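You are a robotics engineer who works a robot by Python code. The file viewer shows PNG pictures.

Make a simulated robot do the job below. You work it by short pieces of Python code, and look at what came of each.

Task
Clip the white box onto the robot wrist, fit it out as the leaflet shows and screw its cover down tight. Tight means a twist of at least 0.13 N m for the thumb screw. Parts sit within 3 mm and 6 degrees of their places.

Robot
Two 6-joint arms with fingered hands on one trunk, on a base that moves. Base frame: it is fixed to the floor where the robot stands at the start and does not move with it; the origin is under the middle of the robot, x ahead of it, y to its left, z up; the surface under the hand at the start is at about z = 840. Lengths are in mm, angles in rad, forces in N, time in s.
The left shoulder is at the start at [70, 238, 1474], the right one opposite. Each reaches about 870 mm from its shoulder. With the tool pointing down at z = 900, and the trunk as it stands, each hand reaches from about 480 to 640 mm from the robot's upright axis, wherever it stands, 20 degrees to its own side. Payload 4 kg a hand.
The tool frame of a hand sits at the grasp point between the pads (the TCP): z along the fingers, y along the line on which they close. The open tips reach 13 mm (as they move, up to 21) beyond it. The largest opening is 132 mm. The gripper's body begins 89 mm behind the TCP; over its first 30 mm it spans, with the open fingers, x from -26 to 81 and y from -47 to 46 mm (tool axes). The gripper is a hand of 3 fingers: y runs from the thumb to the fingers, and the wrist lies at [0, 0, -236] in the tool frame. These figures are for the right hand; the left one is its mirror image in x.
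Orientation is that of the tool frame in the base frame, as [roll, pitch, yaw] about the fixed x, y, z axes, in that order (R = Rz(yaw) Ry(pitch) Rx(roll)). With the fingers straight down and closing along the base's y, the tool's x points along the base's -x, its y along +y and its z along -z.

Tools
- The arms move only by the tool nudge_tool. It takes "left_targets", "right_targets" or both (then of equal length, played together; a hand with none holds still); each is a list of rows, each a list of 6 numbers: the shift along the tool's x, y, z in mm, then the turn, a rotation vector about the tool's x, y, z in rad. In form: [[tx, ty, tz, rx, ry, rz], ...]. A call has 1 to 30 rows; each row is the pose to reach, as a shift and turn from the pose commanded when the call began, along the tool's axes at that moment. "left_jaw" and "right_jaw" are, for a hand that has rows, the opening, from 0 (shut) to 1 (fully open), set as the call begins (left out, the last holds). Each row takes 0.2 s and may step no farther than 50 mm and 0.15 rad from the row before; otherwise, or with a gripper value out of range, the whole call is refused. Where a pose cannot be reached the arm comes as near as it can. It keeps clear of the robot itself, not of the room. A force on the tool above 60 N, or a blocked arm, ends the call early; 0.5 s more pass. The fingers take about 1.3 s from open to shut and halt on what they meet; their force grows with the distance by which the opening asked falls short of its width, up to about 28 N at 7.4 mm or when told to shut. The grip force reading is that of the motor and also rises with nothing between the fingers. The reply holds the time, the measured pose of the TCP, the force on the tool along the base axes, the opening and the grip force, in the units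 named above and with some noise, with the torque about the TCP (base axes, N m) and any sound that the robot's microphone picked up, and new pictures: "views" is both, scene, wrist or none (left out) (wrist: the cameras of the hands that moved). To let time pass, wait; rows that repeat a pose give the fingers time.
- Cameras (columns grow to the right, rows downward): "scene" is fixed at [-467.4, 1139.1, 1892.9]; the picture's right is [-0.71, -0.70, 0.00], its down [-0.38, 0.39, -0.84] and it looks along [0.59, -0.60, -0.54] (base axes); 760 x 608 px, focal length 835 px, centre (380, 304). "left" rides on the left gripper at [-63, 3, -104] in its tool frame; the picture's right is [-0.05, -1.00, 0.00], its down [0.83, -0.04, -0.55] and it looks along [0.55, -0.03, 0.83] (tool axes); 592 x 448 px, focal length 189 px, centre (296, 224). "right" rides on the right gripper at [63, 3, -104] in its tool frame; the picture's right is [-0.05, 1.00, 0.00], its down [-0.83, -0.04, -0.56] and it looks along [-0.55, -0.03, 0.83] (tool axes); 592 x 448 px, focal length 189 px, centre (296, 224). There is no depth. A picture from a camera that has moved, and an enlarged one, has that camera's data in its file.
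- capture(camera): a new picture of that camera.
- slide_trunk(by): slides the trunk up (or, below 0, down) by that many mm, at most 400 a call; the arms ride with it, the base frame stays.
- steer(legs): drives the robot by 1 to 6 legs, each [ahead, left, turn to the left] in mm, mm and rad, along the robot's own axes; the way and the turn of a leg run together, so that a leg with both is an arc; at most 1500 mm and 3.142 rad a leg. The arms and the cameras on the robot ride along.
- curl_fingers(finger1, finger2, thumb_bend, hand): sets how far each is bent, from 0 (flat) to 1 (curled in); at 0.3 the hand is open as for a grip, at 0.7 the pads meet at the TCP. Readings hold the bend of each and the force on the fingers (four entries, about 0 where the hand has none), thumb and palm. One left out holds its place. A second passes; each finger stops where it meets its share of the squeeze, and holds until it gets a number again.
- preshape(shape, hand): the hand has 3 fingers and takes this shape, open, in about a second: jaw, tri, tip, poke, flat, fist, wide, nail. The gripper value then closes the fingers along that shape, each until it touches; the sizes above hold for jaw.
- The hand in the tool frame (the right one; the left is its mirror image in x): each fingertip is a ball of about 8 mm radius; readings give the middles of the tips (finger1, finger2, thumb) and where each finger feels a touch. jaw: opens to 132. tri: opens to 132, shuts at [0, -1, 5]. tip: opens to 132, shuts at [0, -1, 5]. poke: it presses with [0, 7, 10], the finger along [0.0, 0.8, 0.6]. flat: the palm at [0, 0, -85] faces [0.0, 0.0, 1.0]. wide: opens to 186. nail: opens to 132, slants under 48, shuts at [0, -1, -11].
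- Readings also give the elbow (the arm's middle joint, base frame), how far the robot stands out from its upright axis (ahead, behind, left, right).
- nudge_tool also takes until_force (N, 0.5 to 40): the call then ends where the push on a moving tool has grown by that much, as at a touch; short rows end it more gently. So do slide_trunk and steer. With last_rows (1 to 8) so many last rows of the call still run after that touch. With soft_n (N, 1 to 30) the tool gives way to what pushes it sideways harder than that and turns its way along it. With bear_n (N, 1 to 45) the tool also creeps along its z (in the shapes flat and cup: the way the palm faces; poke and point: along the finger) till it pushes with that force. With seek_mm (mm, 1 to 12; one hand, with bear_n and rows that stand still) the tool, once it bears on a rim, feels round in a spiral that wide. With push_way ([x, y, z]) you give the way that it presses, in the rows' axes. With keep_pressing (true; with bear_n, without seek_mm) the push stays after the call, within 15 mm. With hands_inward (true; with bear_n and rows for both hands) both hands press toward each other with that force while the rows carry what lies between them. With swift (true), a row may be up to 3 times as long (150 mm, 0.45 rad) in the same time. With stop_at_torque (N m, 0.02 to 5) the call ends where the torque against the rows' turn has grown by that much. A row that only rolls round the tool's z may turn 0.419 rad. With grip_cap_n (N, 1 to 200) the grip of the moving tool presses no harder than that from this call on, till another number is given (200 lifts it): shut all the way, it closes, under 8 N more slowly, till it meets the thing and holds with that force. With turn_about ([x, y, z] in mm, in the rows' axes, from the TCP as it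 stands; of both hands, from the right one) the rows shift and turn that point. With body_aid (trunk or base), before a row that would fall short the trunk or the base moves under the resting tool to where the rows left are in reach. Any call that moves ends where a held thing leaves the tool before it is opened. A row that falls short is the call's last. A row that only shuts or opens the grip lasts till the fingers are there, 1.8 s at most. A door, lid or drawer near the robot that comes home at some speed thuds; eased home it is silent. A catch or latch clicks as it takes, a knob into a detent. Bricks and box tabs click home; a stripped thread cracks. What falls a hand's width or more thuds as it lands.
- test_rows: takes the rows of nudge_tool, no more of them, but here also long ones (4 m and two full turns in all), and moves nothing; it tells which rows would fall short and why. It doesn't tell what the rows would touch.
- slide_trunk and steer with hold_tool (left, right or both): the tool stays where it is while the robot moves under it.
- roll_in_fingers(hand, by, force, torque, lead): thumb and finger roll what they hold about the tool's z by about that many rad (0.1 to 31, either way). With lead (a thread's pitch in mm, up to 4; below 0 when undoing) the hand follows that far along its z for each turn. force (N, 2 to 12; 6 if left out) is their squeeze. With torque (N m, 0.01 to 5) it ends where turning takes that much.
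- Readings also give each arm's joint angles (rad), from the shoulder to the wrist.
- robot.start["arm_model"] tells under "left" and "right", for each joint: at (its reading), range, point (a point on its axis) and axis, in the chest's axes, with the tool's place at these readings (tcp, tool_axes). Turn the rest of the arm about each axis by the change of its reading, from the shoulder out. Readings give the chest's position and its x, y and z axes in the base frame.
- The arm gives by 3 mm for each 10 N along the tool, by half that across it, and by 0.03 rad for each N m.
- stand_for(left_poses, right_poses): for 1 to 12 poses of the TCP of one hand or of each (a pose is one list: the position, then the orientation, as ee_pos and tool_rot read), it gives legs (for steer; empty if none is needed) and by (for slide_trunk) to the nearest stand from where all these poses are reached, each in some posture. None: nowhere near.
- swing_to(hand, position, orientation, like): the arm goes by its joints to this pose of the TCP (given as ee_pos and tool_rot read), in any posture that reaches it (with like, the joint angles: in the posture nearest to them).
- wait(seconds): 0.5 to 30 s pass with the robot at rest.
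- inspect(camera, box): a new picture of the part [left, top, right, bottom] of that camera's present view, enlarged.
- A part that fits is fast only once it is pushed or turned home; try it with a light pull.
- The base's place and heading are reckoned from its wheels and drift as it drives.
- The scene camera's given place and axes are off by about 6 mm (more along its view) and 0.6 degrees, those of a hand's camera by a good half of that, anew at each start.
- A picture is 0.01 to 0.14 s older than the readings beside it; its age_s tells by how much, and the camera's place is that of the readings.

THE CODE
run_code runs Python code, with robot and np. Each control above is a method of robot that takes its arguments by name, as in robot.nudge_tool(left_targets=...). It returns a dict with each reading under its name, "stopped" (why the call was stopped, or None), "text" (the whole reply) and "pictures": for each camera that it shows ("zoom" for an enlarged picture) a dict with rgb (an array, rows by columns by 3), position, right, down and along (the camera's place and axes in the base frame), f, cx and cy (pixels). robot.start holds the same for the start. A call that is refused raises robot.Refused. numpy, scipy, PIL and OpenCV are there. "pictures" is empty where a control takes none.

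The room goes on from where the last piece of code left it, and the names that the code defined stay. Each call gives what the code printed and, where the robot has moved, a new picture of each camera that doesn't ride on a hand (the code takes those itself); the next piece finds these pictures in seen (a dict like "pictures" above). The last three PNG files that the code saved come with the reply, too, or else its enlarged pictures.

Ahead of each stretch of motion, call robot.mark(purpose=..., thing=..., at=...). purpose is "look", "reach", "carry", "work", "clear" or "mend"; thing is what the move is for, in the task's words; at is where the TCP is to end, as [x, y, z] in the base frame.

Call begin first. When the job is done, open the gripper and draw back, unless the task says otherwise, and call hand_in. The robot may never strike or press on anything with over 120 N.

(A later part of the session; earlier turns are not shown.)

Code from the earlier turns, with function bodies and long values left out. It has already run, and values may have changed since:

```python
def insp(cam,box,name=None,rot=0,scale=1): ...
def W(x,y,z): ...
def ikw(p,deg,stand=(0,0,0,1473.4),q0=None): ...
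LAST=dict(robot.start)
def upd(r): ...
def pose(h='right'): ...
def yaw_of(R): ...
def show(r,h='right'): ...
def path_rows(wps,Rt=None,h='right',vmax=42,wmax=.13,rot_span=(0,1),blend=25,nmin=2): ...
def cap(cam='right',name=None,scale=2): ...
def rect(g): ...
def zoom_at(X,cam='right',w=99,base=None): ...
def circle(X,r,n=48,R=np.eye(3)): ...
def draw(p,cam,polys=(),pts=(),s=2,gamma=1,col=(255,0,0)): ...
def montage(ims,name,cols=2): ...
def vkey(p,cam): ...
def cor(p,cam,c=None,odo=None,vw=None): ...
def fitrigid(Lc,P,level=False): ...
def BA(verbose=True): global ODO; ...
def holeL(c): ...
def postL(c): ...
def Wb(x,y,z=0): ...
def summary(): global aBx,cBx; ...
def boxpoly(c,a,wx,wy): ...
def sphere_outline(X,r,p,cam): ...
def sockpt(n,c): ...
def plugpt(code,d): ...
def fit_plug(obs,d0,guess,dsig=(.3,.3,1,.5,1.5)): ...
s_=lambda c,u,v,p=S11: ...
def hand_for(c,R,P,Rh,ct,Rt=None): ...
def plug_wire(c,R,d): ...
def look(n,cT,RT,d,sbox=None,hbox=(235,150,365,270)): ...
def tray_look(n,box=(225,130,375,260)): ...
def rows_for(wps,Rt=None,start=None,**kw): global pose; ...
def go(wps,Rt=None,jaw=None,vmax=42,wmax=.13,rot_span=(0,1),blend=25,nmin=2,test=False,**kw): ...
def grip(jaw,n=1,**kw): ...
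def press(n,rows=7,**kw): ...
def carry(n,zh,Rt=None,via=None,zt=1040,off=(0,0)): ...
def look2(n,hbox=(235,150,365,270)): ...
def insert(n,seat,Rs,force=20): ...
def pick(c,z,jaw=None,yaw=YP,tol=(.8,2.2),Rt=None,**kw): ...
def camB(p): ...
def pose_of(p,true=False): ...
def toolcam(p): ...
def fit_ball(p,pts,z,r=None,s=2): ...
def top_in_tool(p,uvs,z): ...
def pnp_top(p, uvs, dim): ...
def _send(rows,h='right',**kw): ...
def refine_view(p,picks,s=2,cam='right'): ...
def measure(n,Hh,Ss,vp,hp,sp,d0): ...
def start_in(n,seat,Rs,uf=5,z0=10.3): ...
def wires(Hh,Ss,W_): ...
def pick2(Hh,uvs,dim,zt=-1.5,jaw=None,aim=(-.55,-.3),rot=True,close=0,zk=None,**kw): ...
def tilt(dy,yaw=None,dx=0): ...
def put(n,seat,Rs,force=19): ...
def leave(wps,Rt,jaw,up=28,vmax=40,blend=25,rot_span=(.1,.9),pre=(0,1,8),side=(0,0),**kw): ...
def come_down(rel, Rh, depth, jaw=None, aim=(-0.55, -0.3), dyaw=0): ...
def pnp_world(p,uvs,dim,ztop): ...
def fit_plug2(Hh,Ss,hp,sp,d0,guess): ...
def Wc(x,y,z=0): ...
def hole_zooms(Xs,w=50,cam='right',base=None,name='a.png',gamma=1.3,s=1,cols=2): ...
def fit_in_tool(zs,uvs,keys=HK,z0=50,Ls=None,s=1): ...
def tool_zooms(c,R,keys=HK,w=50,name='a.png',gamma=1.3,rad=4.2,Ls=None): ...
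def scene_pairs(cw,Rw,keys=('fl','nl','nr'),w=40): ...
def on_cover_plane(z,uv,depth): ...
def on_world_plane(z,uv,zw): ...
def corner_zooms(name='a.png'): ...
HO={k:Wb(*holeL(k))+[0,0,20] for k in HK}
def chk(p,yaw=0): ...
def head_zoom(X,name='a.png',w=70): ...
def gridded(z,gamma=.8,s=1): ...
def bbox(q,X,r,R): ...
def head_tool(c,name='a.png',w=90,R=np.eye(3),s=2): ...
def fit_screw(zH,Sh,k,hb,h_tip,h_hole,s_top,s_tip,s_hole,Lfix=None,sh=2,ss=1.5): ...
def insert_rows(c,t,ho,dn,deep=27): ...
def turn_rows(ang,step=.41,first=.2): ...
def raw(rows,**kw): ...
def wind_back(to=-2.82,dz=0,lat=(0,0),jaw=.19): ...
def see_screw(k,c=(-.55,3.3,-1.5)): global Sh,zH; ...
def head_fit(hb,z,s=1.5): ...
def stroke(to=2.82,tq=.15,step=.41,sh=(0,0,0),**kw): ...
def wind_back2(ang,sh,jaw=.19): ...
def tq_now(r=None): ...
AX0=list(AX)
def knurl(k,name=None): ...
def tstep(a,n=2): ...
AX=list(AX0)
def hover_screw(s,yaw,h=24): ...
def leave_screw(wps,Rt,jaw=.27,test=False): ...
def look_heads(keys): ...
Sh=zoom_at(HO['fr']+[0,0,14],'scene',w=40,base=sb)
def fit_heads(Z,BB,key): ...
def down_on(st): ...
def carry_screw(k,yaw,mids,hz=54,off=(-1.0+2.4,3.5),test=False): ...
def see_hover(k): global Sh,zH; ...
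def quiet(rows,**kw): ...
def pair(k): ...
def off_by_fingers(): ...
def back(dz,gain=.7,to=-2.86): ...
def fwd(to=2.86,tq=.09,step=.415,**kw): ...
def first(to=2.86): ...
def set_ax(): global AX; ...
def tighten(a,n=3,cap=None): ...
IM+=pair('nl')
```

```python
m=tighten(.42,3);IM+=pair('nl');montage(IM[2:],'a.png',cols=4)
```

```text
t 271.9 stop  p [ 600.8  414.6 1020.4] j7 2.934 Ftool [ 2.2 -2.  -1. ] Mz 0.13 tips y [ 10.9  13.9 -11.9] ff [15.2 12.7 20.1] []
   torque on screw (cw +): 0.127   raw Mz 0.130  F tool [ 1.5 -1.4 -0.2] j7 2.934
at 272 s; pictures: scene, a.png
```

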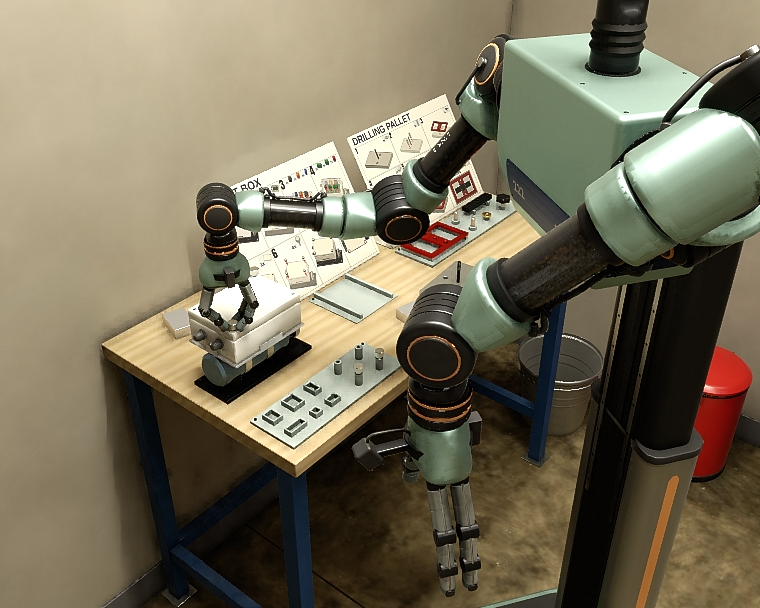

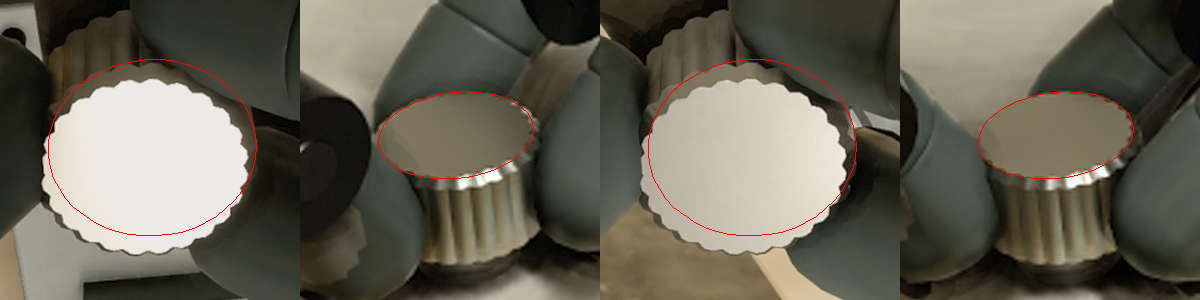

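```python
e=off_by_fingers();AX=list(AX0);print(e)
rows=[np.r_[e[0]*.7,e[1]*.5,-.2,x[3:]] for x in turn_rows(-2.3,step=.415,first=.04)]
r=quiet(rows,turn_about=AX,right_jaw=.19);IM=pair('nl');montage(IM,'a.png',cols=2)
```

```text
[-1.43 -0.45]
t 273.8 stop  p [ 594.9  411.  1021.5] j7 0.649 Ftool [-0.7 -0.6  0. ] Mz 0.02 tips y [ 20.2  21.8 -20.8] ff [0.  0.  0.1] []
at 274 s; pictures: scene, a.png
```

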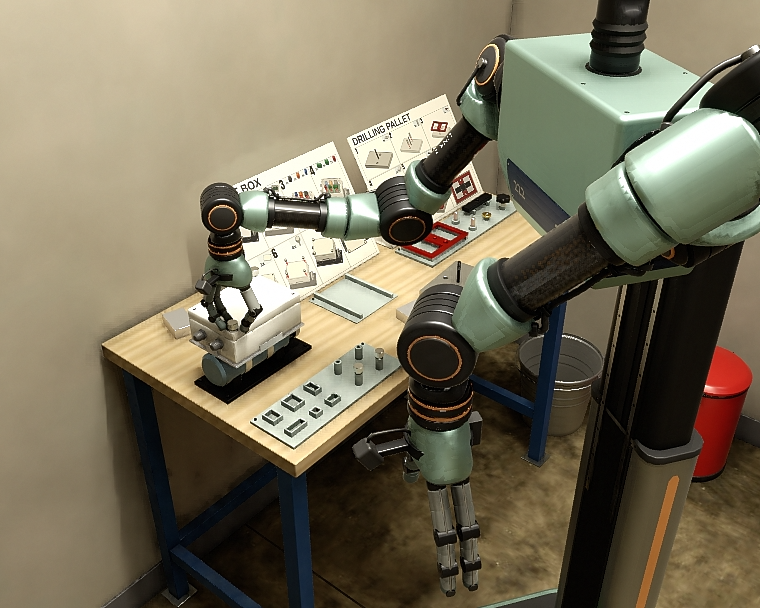

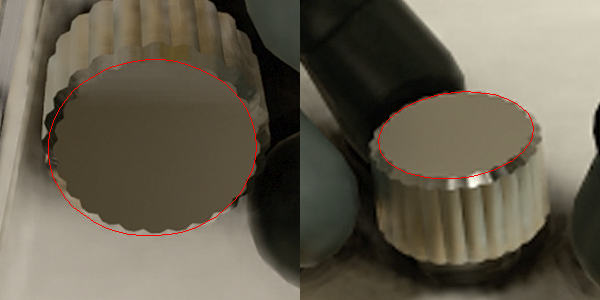

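```python
r=fwd(to=2.88,tq=.18,step=.18,grip_cap_n=22);set_ax();tq_now(r);IM+=pair('nl');montage(IM,'a.png',cols=4)
```

```text
t 275.9 stop stopped in row 8 (right hand): the torque grew by the amount p [ 595.   414.  1020.8] j7 1.454 Ftool [ 3.4 -0.2 -0.1] Mz 0.06 tips y [ 12.1  14.5 -11.2] ff [16.7 13.2 19.3] []
   torque on screw (cw +): 0.048   raw Mz 0.060  F tool [ 3.4 -0.2 -0.1] j7 1.454
at 276 s; pictures: scene, a.png
```

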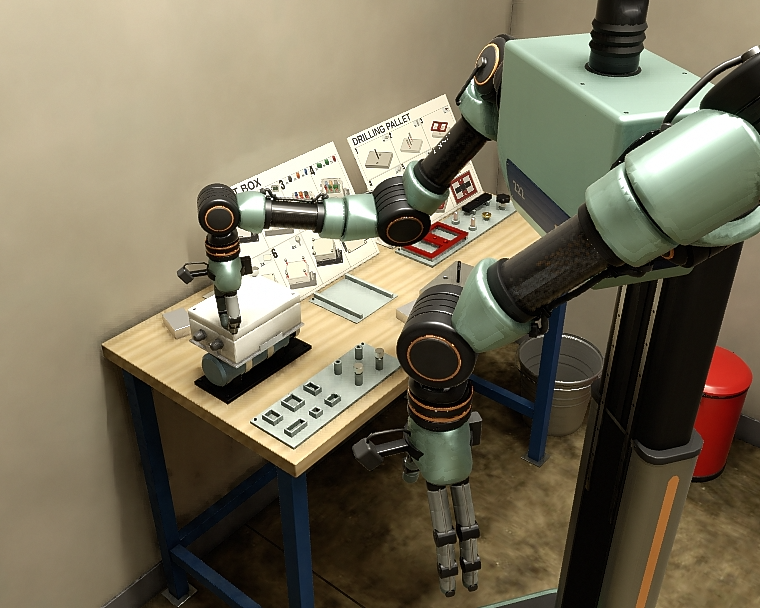

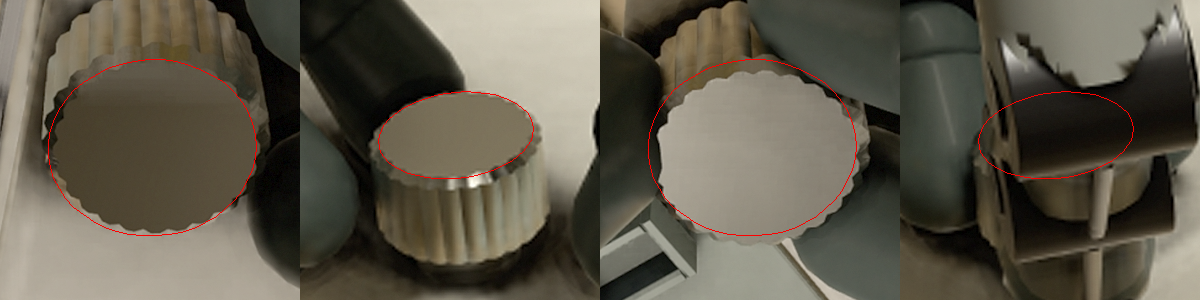

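```python
m=tighten(.3,3);IM+=pair('nl');montage(IM[2:],'a.png',cols=4)
```

```text
t 277.5 stop  p [ 596.9  416.5 1021.3] j7 1.749 Ftool [ 3.4 -1.1 -0.6] Mz 0.22 tips y [ 10.5  14.5 -11.2] ff [21.3 13.3 20.7] []
   torque on screw (cw +): 0.210   raw Mz 0.220  F tool [ 3.8 -1.8 -0.4] j7 1.749
at 277 s; pictures: scene, a.png
```

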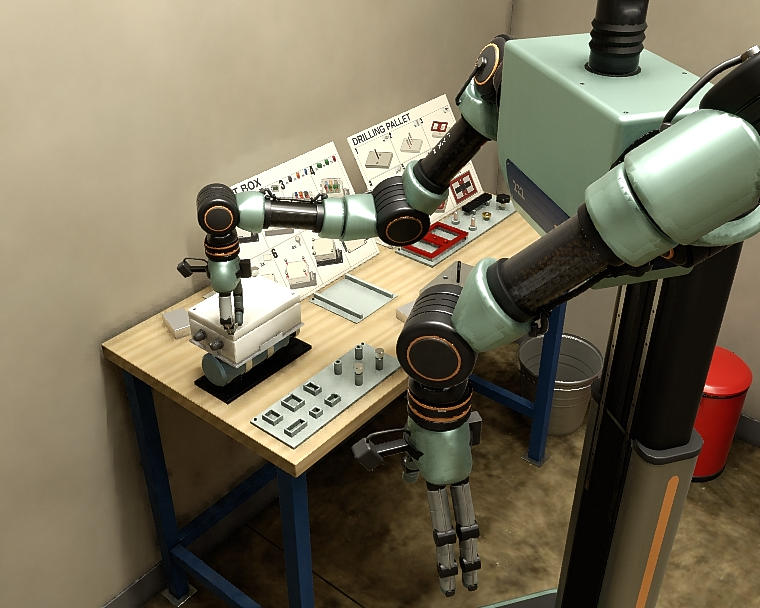

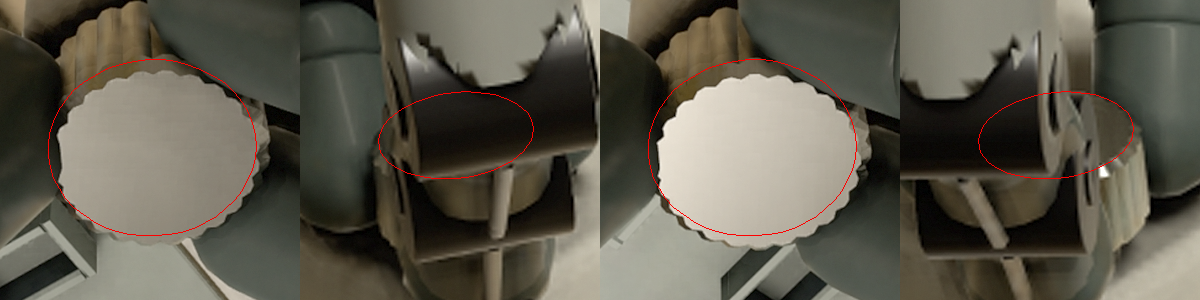

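```python
AX=list(AX0)
hs,Rt=hover_screw('nl',-12,h=23)
robot.mark(purpose='reach',thing='thumb screw',at=[460,221,891])
r=leave_screw([[552,368,1035],[468,238,962],hs],Rt)
if r:
    ZS=look_heads(('nl','nr'))
```

```text
20 every row is in reach
[[597.0, 417.0, 1022.0], [597.0, 417.0, 1028.0], [597.0, 417.0, 1032.0], [596.0, 416.0, 1044.0], [584.0, 403.0, 1045.0], [571.0, 389.0, 1041.0], [559.0, 375.0, 1036.0], [548.0, 360.0, 1030.0], [538.0, 346.0, 1022.0], [528.0, 331.0, 1014.0], [518.0, 316.0, 1006.0], [509.0, 301.0, 997.0], [499.0, 286.0, 989.0], [490.0, 272.0, 981.0], [480.0, 257.0, 973.0], [472.0, 243.0, 962.0], [465.0, 233.0, 947.0], [462.0, 226.0, 930.0], [460.0, 222.0, 919.0], [459.0, 221.0, 915.0]]
t 282.6 stop: None | pos [456.8 220.3 916.5] yaw -12.58 z-axis [-0.0, -0.001, -1.0] F [-0.4, 0.9, 0.7] M [-0.01, -0.04, 0.0] w 35.5 gf 0.1
    right_finger forces: [0.1, 0.1, 0.0, 0.0, 0.0, 0.1]
    right_fingertips: [[11.8, 26.4, 3.9], [-11.7, 26.4, 5.7], [0.0, -27.6, 3.7]]
    right_joint angles: [-0.421, 0.497, 0.0, 1.888, 0.456, -1.433, -0.141]
    right joints allow a turn about the tool's z of: [3.142, -2.793]
    by picture [456.02 220.31 915.03] EST [457.56 220.52 915.58]
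at 283 s; pictures: scene, a.png
```

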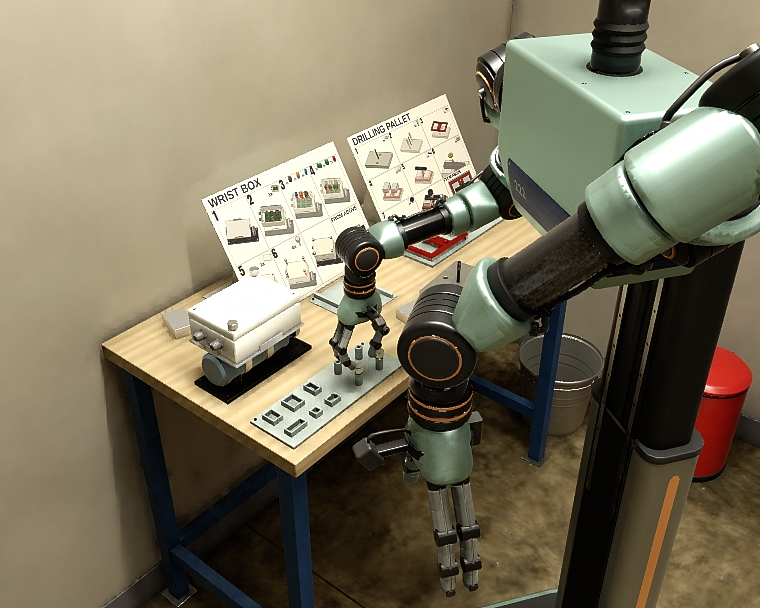

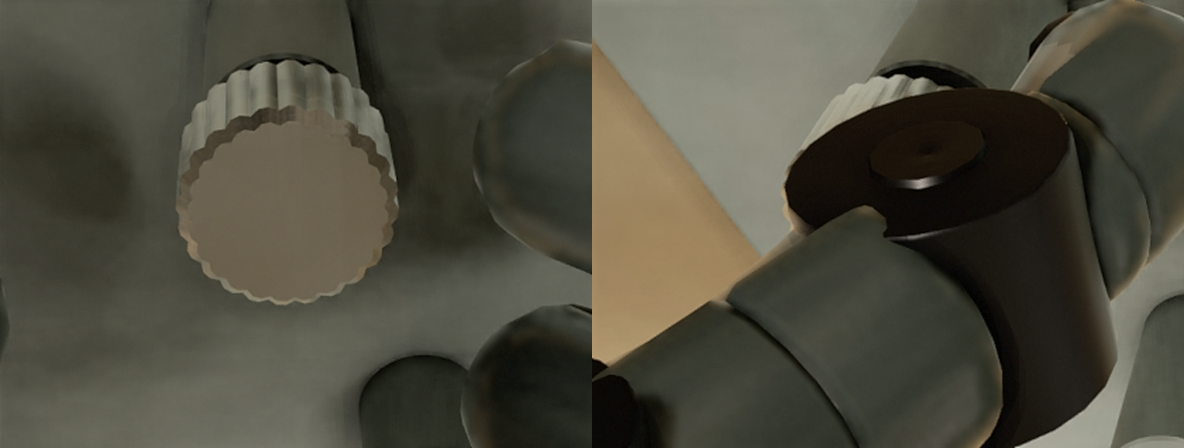

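```python
st=fit_heads(ZS,{'nl':(189,387,121,300)},'nl')
zH=down_on(st)
```

```text
[-3.32  3.84 24.29] [ 0.   -0.01  0.  ] [-1.   1.   0.2 -0.1  0.  -0.   0.  -1.1]
t 283.8 stop: None | pos [459.2 219.8 890.7] yaw -12.70 z-axis [-0.0, -0.001, -1.0] F [-0.2, 1.4, -0.6] M [0.02, 0.0, 0.02] w 35.5 gf 0.0
    right_finger forces: [0.1, 0.1, 0.0, 0.1, 0.1, 0.0]
    right_fingertips: [[11.8, 26.4, 3.9], [-11.7, 26.4, 5.7], [0.0, -27.6, 3.7]]
    right_joint angles: [-0.394, 0.452, 0.0, 1.794, 0.422, -1.379, -0.192]
    right joints allow a turn about the tool's z of: [3.142, -2.793]
    by picture [459.62 221.12 889.55] EST [459.8  220.37 890.25]
at 284 s; pictures: scene, a.png
```

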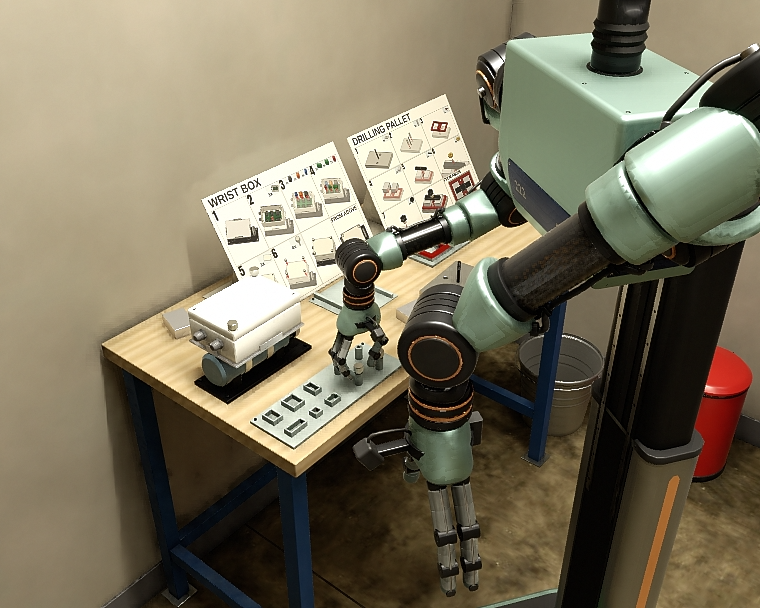

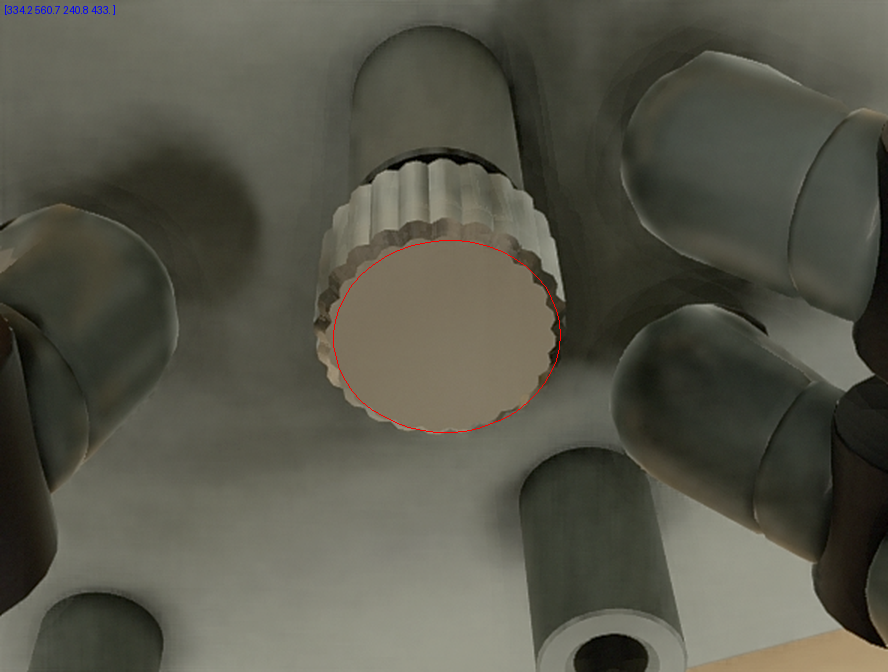

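```python
r=grip(0,grip_cap_n=12)
f=LAST['right_finger forces']
if min(f[0],f[1])>3:
    r=carry_screw('fl',117,[[535,275,1040],[585,315,1066],[665,382,1064]])
    if r: see_hover('fl')
```

```text
t 285.3 stop: None | pos [459.4 219.8 890.7] yaw -12.70 z-axis [-0.0, -0.001, -1.0] F [0.7, -0.4, 0.0] M [0.02, 0.02, 0.03] w 11.7 gf 11.5
    right_mean force: [0.13, -0.24, 0.18]
    right_finger forces: [4.3, 3.3, 0.0, 0.0, 6.9, 0.0]
    right_fingertips: [[12.2, 15.7, 5.3], [-12.4, 10.9, 4.5], [0.2, -13.0, 2.8]]
    right_touch: [[7.9, 10.2, 4.4], [-6.1, 8.0, 4.7], [-0.4, -6.1, 4.1]]
    right_joint angles: [-0.394, 0.452, 0.0, 1.794, 0.422, -1.379, -0.192]
    right joints allow a turn about the tool's z of: [3.142, -2.793]
    by picture [459.84 221.09 889.56] EST [459.8  220.37 890.25]
21 every row is in reach
[[460.0, 220.0, 897.0], [460.0, 220.0, 910.0], [460.0, 220.0, 924.0], [460.0, 220.0, 929.0], [460.0, 221.0, 944.0], [470.0, 228.0, 964.0], [485.0, 238.0, 981.0], [499.0, 249.0, 999.0], [514.0, 260.0, 1016.0], [529.0, 271.0, 1032.0], [546.0, 284.0, 1045.0], [564.0, 298.0, 1055.0], [583.0, 313.0, 1062.0], [602.0, 329.0, 1065.0], [621.0, 345.0, 1065.0], [640.0, 361.0, 1065.0], [659.0, 378.0, 1064.0], [678.0, 394.0, 1062.0], [696.0, 410.0, 1061.0], [707.0, 420.0, 1059.0], [710.0, 423.0, 1059.0]]
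t 290.0 stop: None | pos [ 710.   421.6 1060.6] yaw 117.09 z-axis [0.0, 0.007, -1.0] F [0.2, -0.2, -0.3] M [0.0, 0.01, -0.02] w 11.6 gf 12.2
    right_finger forces: [6.4, 4.7, 0.1, 0.0, 9.8, 0.1]
    right_fingertips: [[12.2, 15.7, 5.3], [-12.2, 10.4, 3.8], [0.0, -12.2, 2.8]]
    right_touch: [[7.8, 12.0, 3.7], [-6.6, 7.6, 4.5], [0.6, -6.0, 3.4]]
    right_joint angles: [0.738, 0.456, 0.0, 0.867, 0.337, -1.649, -2.847]
    right joints allow a turn about the tool's z of: [5.76, 0.0]
    by picture [ 710.21  423.21 1059.14] EST [ 710.26  422.83 1059.49]
at 290 s; pictures: scene, a.png, b.png
```

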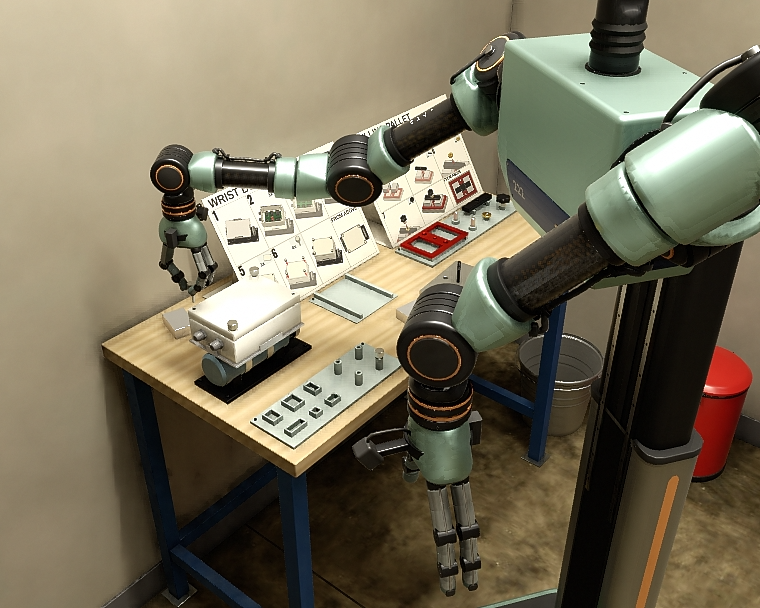

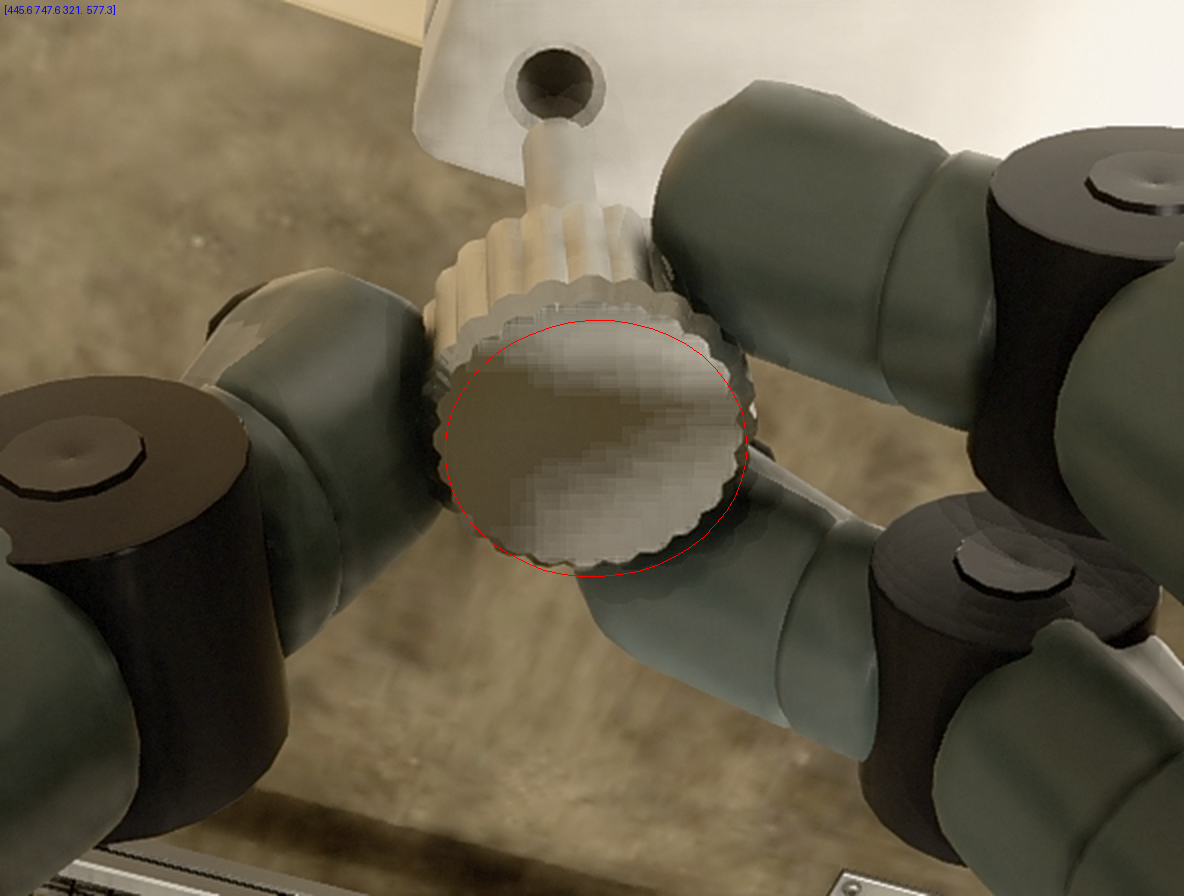

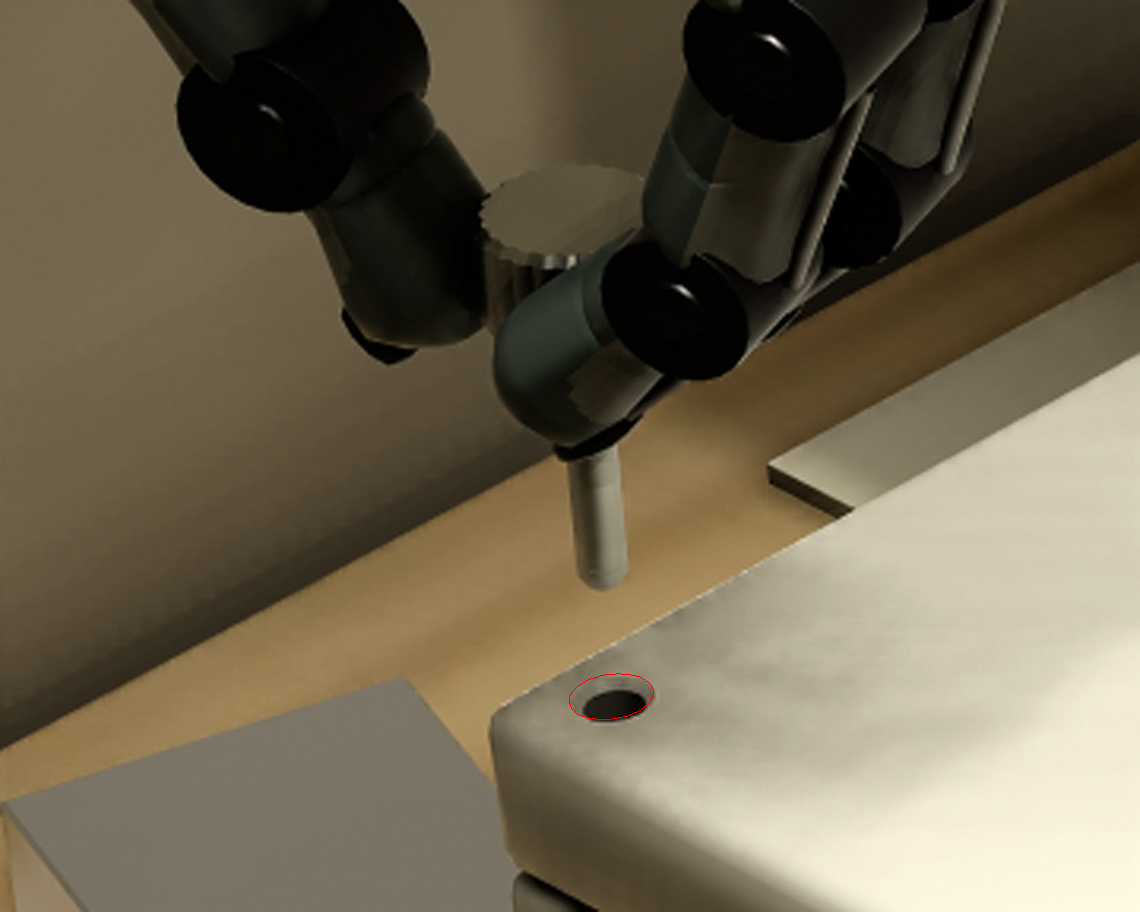

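```python
c_,t_,ho_,a_,dn_=fit_screw(zH,Sh,'fl',(433,743,303,564),(556,151),(555,88),(569,210),(602.5,565),(614,700),Lfix=42.5)
rows=insert_rows(c_,t_,ho_,dn_)
```

```text
head [ 0.91  3.03 -2.38] tip ball [ 0.42  1.64 40.01] len 42.418765707203654 hole [-0.93  1.69 55.42] axis deg [-0.66 -1.88] vertical in tool [0.32 0.2 ] res [ 0.5 -0.9 -0.6  1.2  0.  -0.6  0.3 -0.1 -0.   0.2  0.3 -0.6 -0.4] Hw [-0.58  0.15  0.  ]
gap 12.907534054885048 [-1.43 -0.  ] [-2.16 -1.55]
at 290 s; pictures: none, as the robot has not moved
```

```python
r=quiet(rows,until_force=4);IM=pair('fl');montage(IM,'a.png',cols=2)
```

```text
t 292.9 stop stopped in row 11 (right hand): the force on the tool change p [ 709.9  425.8 1023.2] j7 -2.876 Ftool [-0.2  1.3 -0.3] Mz 0.01 tips y [ 15.7  10.1 -12.2] ff [7.6 5.3 9.5] []
at 293 s; pictures: scene, a.png
```

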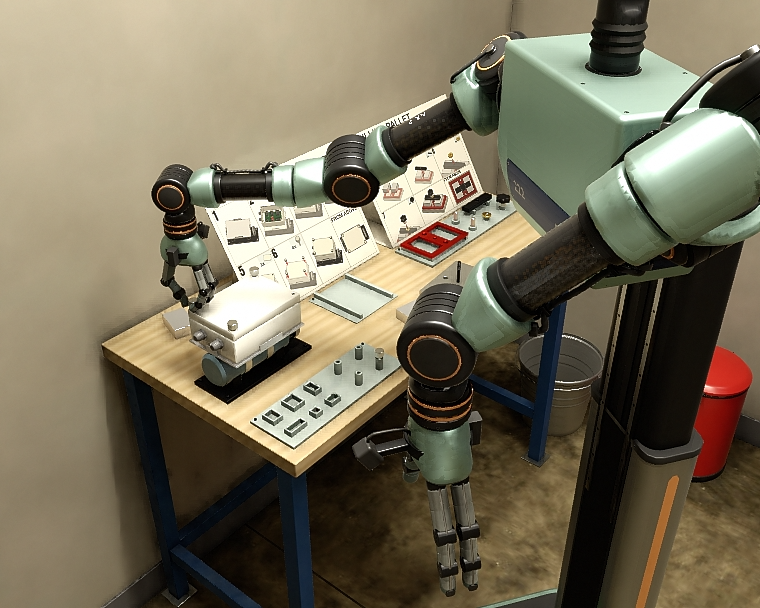

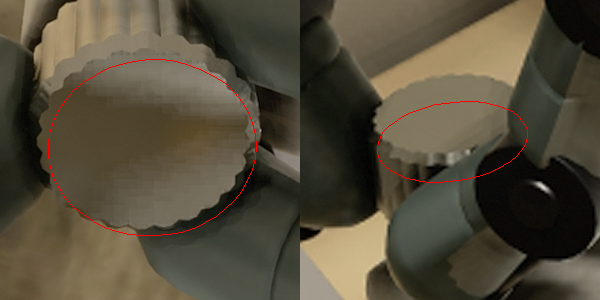

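```python
robot.mark(purpose='work',thing='thumb screw',at=[round(float(v)) for v in HO['fl']+[0,0,15]])
LIM=2.95
AX=[1.9,3.1,5.];r=first(to=LIM);IM+=pair('fl');AX=list(AX0)
if not r['stopped']:
    r=back(-.52*max(0,LAST['right_wrist_force'][2])*.7-.3,gain=.8,to=-LIM);IM+=pair('fl')
    r=fwd(to=LIM);IM+=pair('fl')
montage(IM,'a.png',cols=4)
```

```text
t 297.4 stop  p [ 708.   425.7 1022.5] j7 2.962 Ftool [ 0.3  2.  -1. ] Mz -0.02 tips y [ 14.6  10.1 -13.2] ff [8.2 6.  9.3] []
t 301.2 stop  p [ 713.1  424.9 1020.6] j7 -2.971 Ftool [-0.9 -0.1  0.3] Mz 0.02 tips y [ 21.   20.3 -20.8] ff [0. 0. 0.] []
t 305.0 stop  p [ 710.7  425.  1020.4] j7 2.96 Ftool [-0.6  2.6 -0.1] Mz 0.01 tips y [ 14.4  14.8 -12.5] ff [7.8 6.1 8.8] []
at 305 s; pictures: scene, a.png
```

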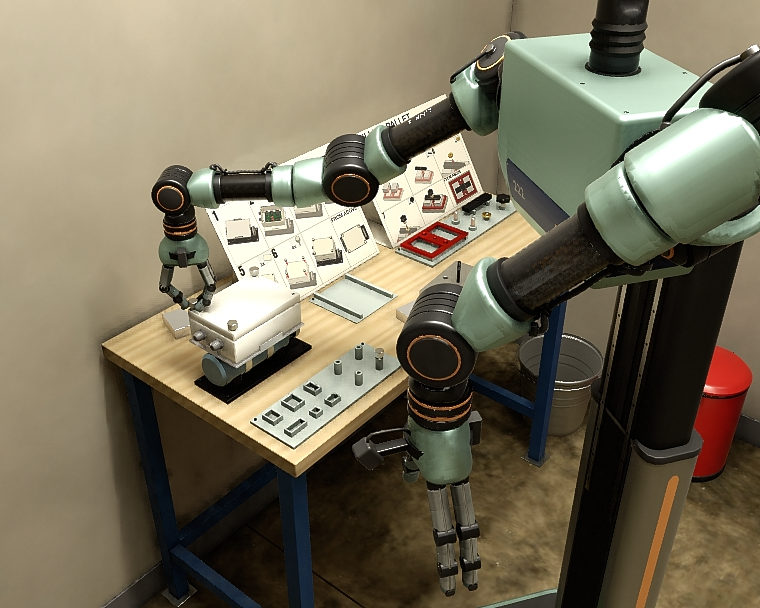

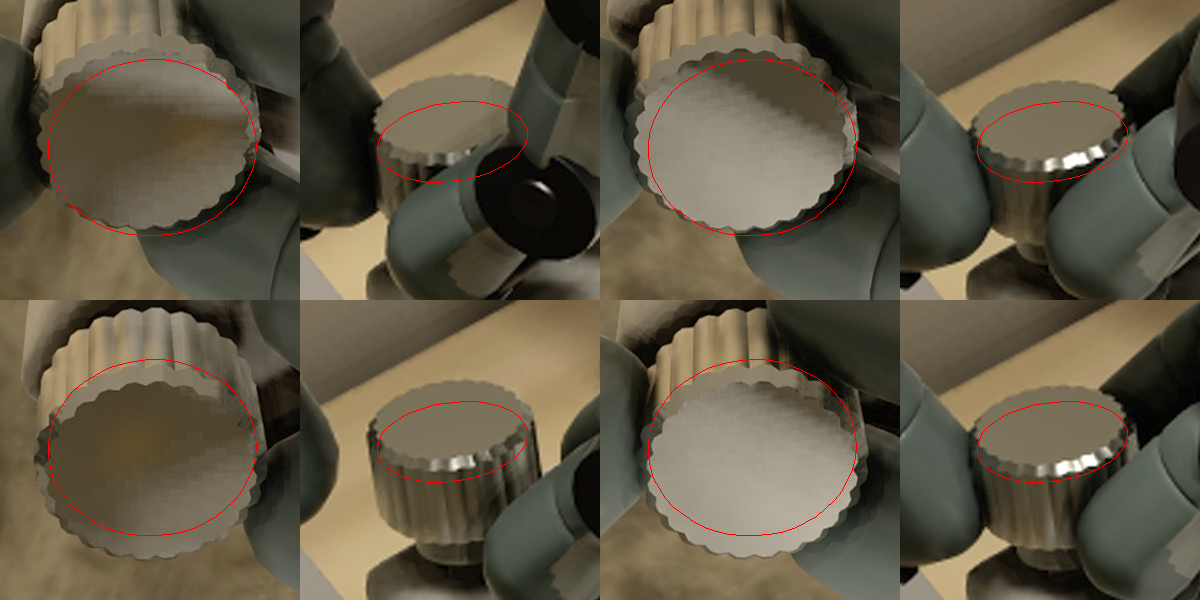

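```python
IM=[]
for dz in (-.6,0.):
    r=back(dz,to=-LIM,gain=.6)
    r=fwd(to=LIM);IM+=pair('fl')
    if r['stopped']: break
montage(IM,'a.png',cols=4)
```

```text
t 308.7 stop  p [ 711.5  425.1 1021.6] j7 -2.96 Ftool [ 0.5 -0.2 -1. ] Mz 0.01 tips y [ 20.   21.1 -22.6] ff [0.  0.  0.1] []
t 312.5 stop  p [ 709.3  424.7 1020.8] j7 2.962 Ftool [-1.7  2.8  0.2] Mz 0.04 tips y [ 14.9  12.6 -13.3] ff [6.4 6.3 8.4] []
t 316.3 stop  p [ 712.1  425.6 1021. ] j7 -2.964 Ftool [0.3 0.5 0.1] Mz 0.01 tips y [ 20.2  21.2 -21.8] ff [0.  0.1 0.1] []
t 320.2 stop  p [ 710.2  427.2 1020.5] j7 2.958 Ftool [-3.2  0.9  0. ] Mz 0.02 tips y [ 17.5  13.  -11.1] ff [5.8 6.2 9.3] []
at 320 s; pictures: scene, a.png
```

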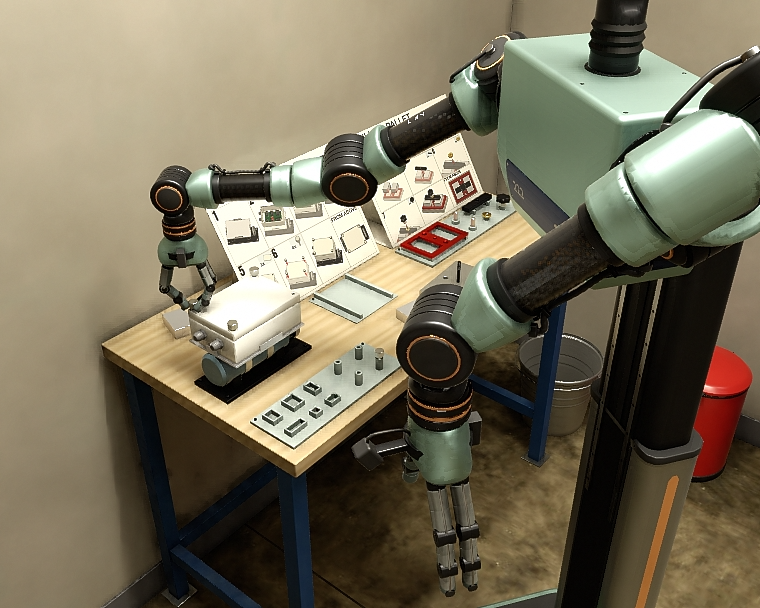

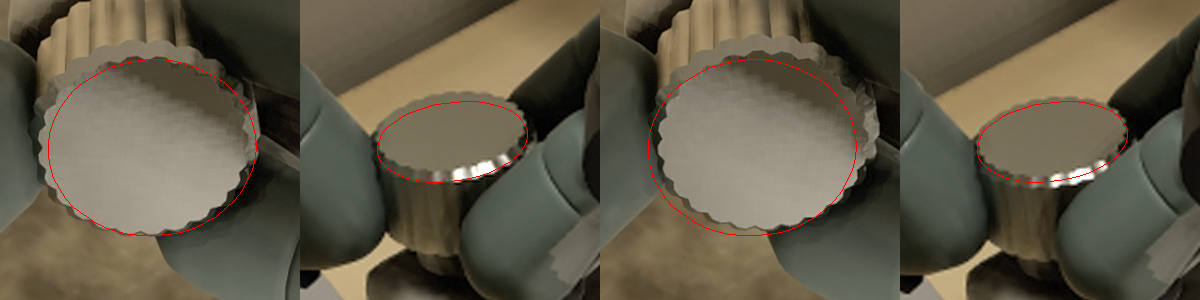

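```python
r=back(.5,to=-LIM,gain=.7);IM=pair('fl');montage(IM,'a.png',cols=2)
```

```text
t 323.9 stop  p [ 712.4  422.8 1021.3] j7 -2.958 Ftool [0.1 0.8 0.2] Mz 0.0 tips y [ 21.4  19.5 -21.3] ff [0. 0. 0.] []
at 324 s; pictures: scene, a.png
```

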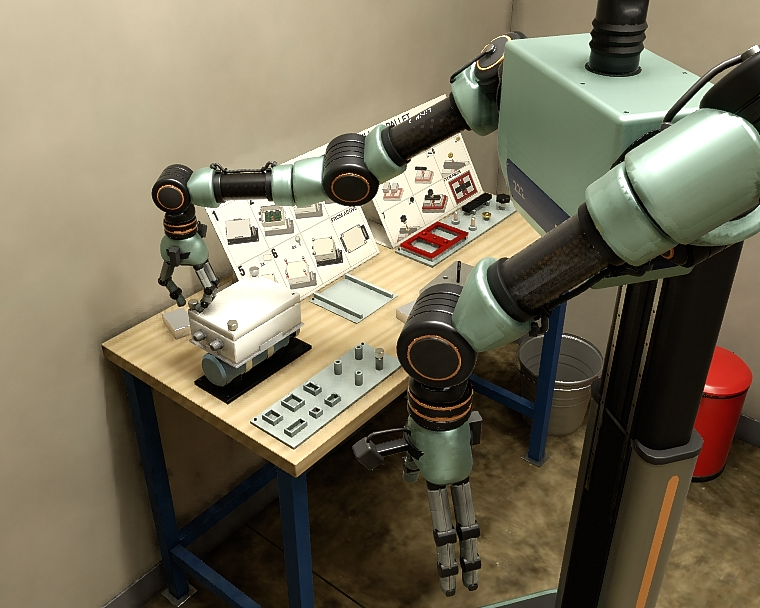

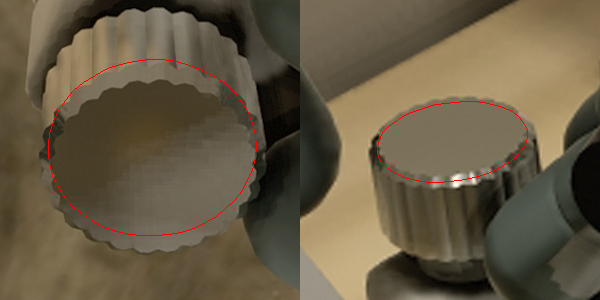

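```python
def final(sh=(0,0,0),to=LIM,tq=.2,fast=3.9):
    ang=to-LAST['right_joint angles'][6]
    a=[.002,.01,.15]+list(np.linspace(.15,fast,int(np.ceil((fast-.15)/.415))+1)[1:])
    a+=list(np.linspace(fast,ang,int(np.ceil((ang-fast)/.26))+1)[1:])
    rows=[np.r_[sh,0,0,x] for x in a]
    r=quiet(rows,turn_about=AX,stop_at_torque=tq,right_jaw=0.,grip_cap_n=20);set_ax();tq_now(r);return r
r=final(sh=(-1.4,0,.4));IM+=pair('fl');montage(IM,'a.png',cols=4)
```

```text
t 328.5 stop  p [ 711.   424.6 1021. ] j7 2.953 Ftool [-2.   0.7 -0.5] Mz 0.14 tips y [ 9.5  9.9 -9.2] ff [15.4 10.7 16.1] []
   torque on screw (cw +): 0.147   raw Mz 0.140  F tool [-2.   0.7 -0.5] j7 2.953
at 328 s; pictures: scene, a.png
```

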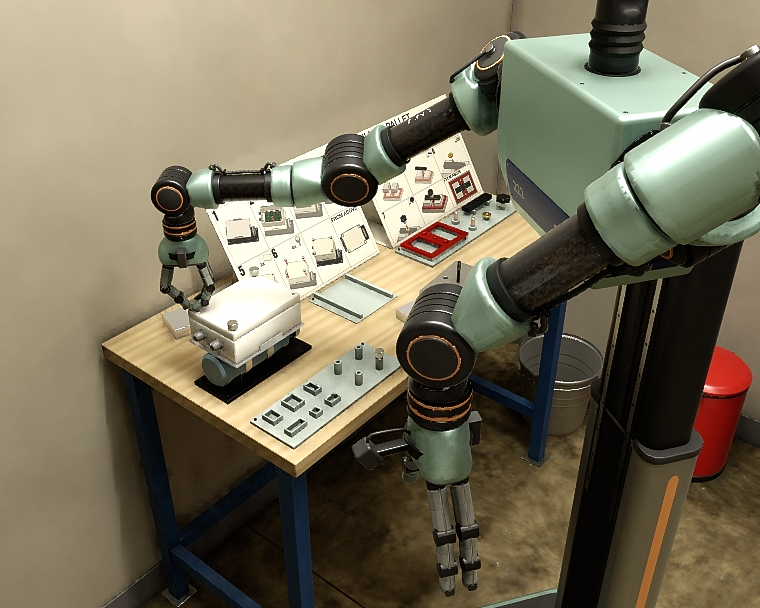

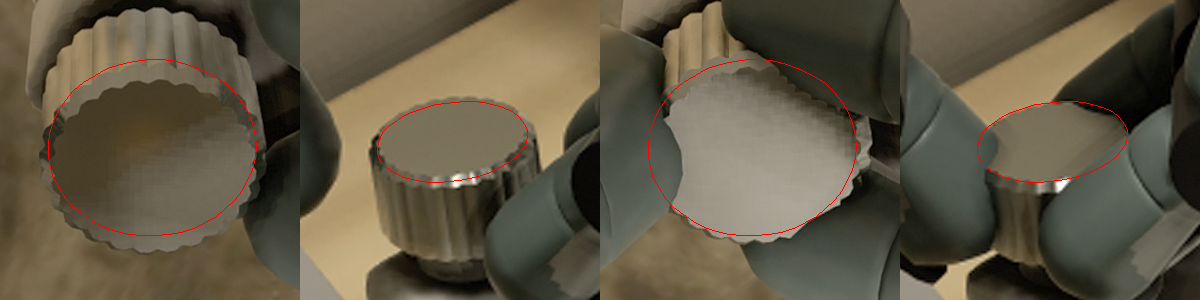

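```python
e=off_by_fingers();AX=list(AX0);print(e)
rows=[np.r_[e[0]*.7,0,.6,x[3:]] for x in turn_rows(-1.8,step=.415,first=.04)]
r=quiet(rows,turn_about=AX,right_jaw=.19);IM=pair('fl');montage(IM,'a.png',cols=2)
```

```text
[-0.3  -0.45]
t 330.1 stop  p [ 704.8  423.4 1020.5] j7 1.171 Ftool [ 0.5 -0.2 -0.3] Mz -0.02 tips y [ 20.5  20.  -22.6] ff [0.1 0.  0.1] []
at 330 s; pictures: scene, a.png
```

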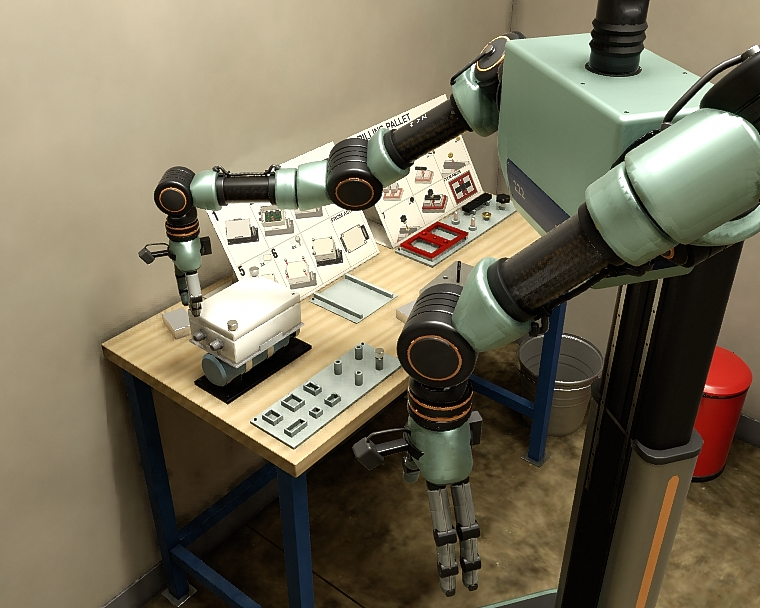

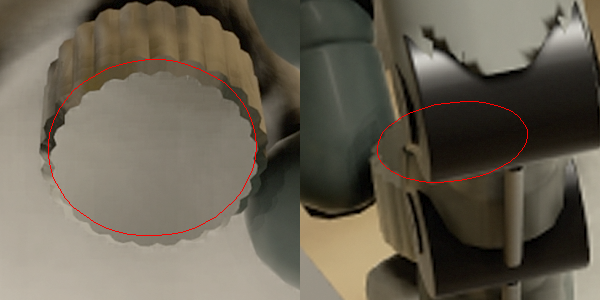

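```python
def finish(a,sh=(0,0,0),cap=22):
    n=int(np.ceil(a/.2));A=[.002,.01]+list(np.linspace(0,a,n+1)[1:])+[a,a]
    r=quiet([np.r_[sh,0,0,x] for x in A],turn_about=AX,stop_at_torque=.27,right_jaw=0.,grip_cap_n=cap);set_ax();return tq_now(r)
m=finish(.9,sh=(-.7,0,0));IM+=pair('fl');montage(IM,'a.png',cols=4)
```

```text
t 332.3 stop  p [ 707.6  426.2 1019.6] j7 2.061 Ftool [ 0.5  0.2 -0. ] Mz 0.19 tips y [  7.8  11.2 -10. ] ff [15.9 10.3 17.6] []
   torque on screw (cw +): 0.190   raw Mz 0.190  F tool [-0.2  0.5 -0. ] j7 2.061
at 332 s; pictures: scene, a.png
```

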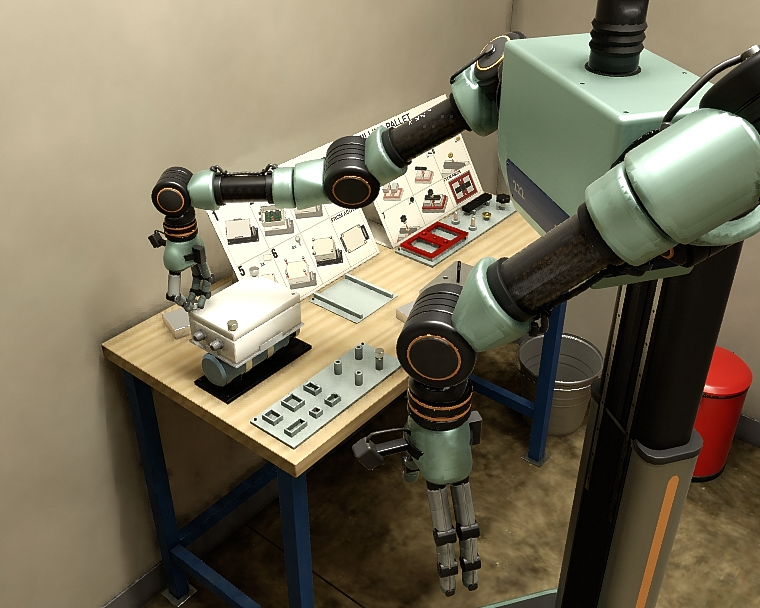

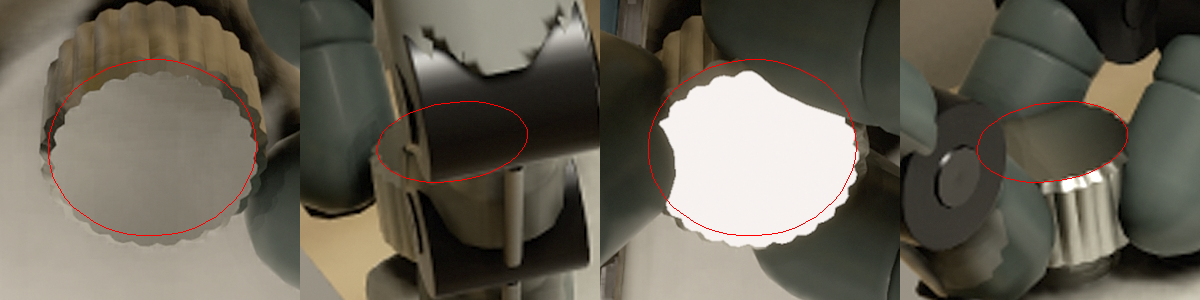

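```python
AX=list(AX0)
hs,Rt=hover_screw('nr',-25,h=23)
robot.mark(purpose='reach',thing='thumb screw',at=[464,156,891])
r=leave_screw([[570,262,1040],[474,170,958],hs],Rt)
if r:
    ZS=look_heads(('nr',))
    S3=insp('scene',[180,255,320,367],'b.png')
```

```text
23 every row is in reach
[[708.0, 426.0, 1020.0], [708.0, 426.0, 1027.0], [708.0, 426.0, 1031.0], [706.0, 424.0, 1044.0], [692.0, 407.0, 1046.0], [677.0, 390.0, 1045.0], [662.0, 372.0, 1044.0], [647.0, 354.0, 1044.0], [632.0, 336.0, 1043.0], [617.0, 318.0, 1042.0], [602.0, 301.0, 1042.0], [587.0, 283.0, 1041.0], [572.0, 265.0, 1038.0], [557.0, 250.0, 1029.0], [543.0, 236.0, 1017.0], [529.0, 223.0, 1005.0], [515.0, 209.0, 993.0], [500.0, 195.0, 980.0], [486.0, 181.0, 968.0], [474.0, 170.0, 952.0], [468.0, 162.0, 933.0], [465.0, 157.0, 920.0], [464.0, 156.0, 915.0]]
t 338.1 stop: None | pos [461.6 155.2 915.3] yaw -25.53 z-axis [-0.0, 0.006, -1.0] F [-0.6, 0.2, 0.3] M [-0.02, 0.02, -0.05] w 35.3 gf 0.0
    right_finger forces: [0.0, 0.1, 0.1, 0.0, 0.0, 0.1]
    right_fingertips: [[12.0, 26.1, 4.4], [-12.4, 26.0, 4.8], [0.5, -27.2, 4.1]]
    right_joint angles: [-0.641, 0.73, 0.0, 1.944, 0.606, -1.22, 0.192]
    right joints allow a turn about the tool's z of: [2.793, -3.142]
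    by picture [461.52 157.13 915.18] EST [462.5  156.1  915.26]
at 338 s; pictures: scene, a.png, b.png
```

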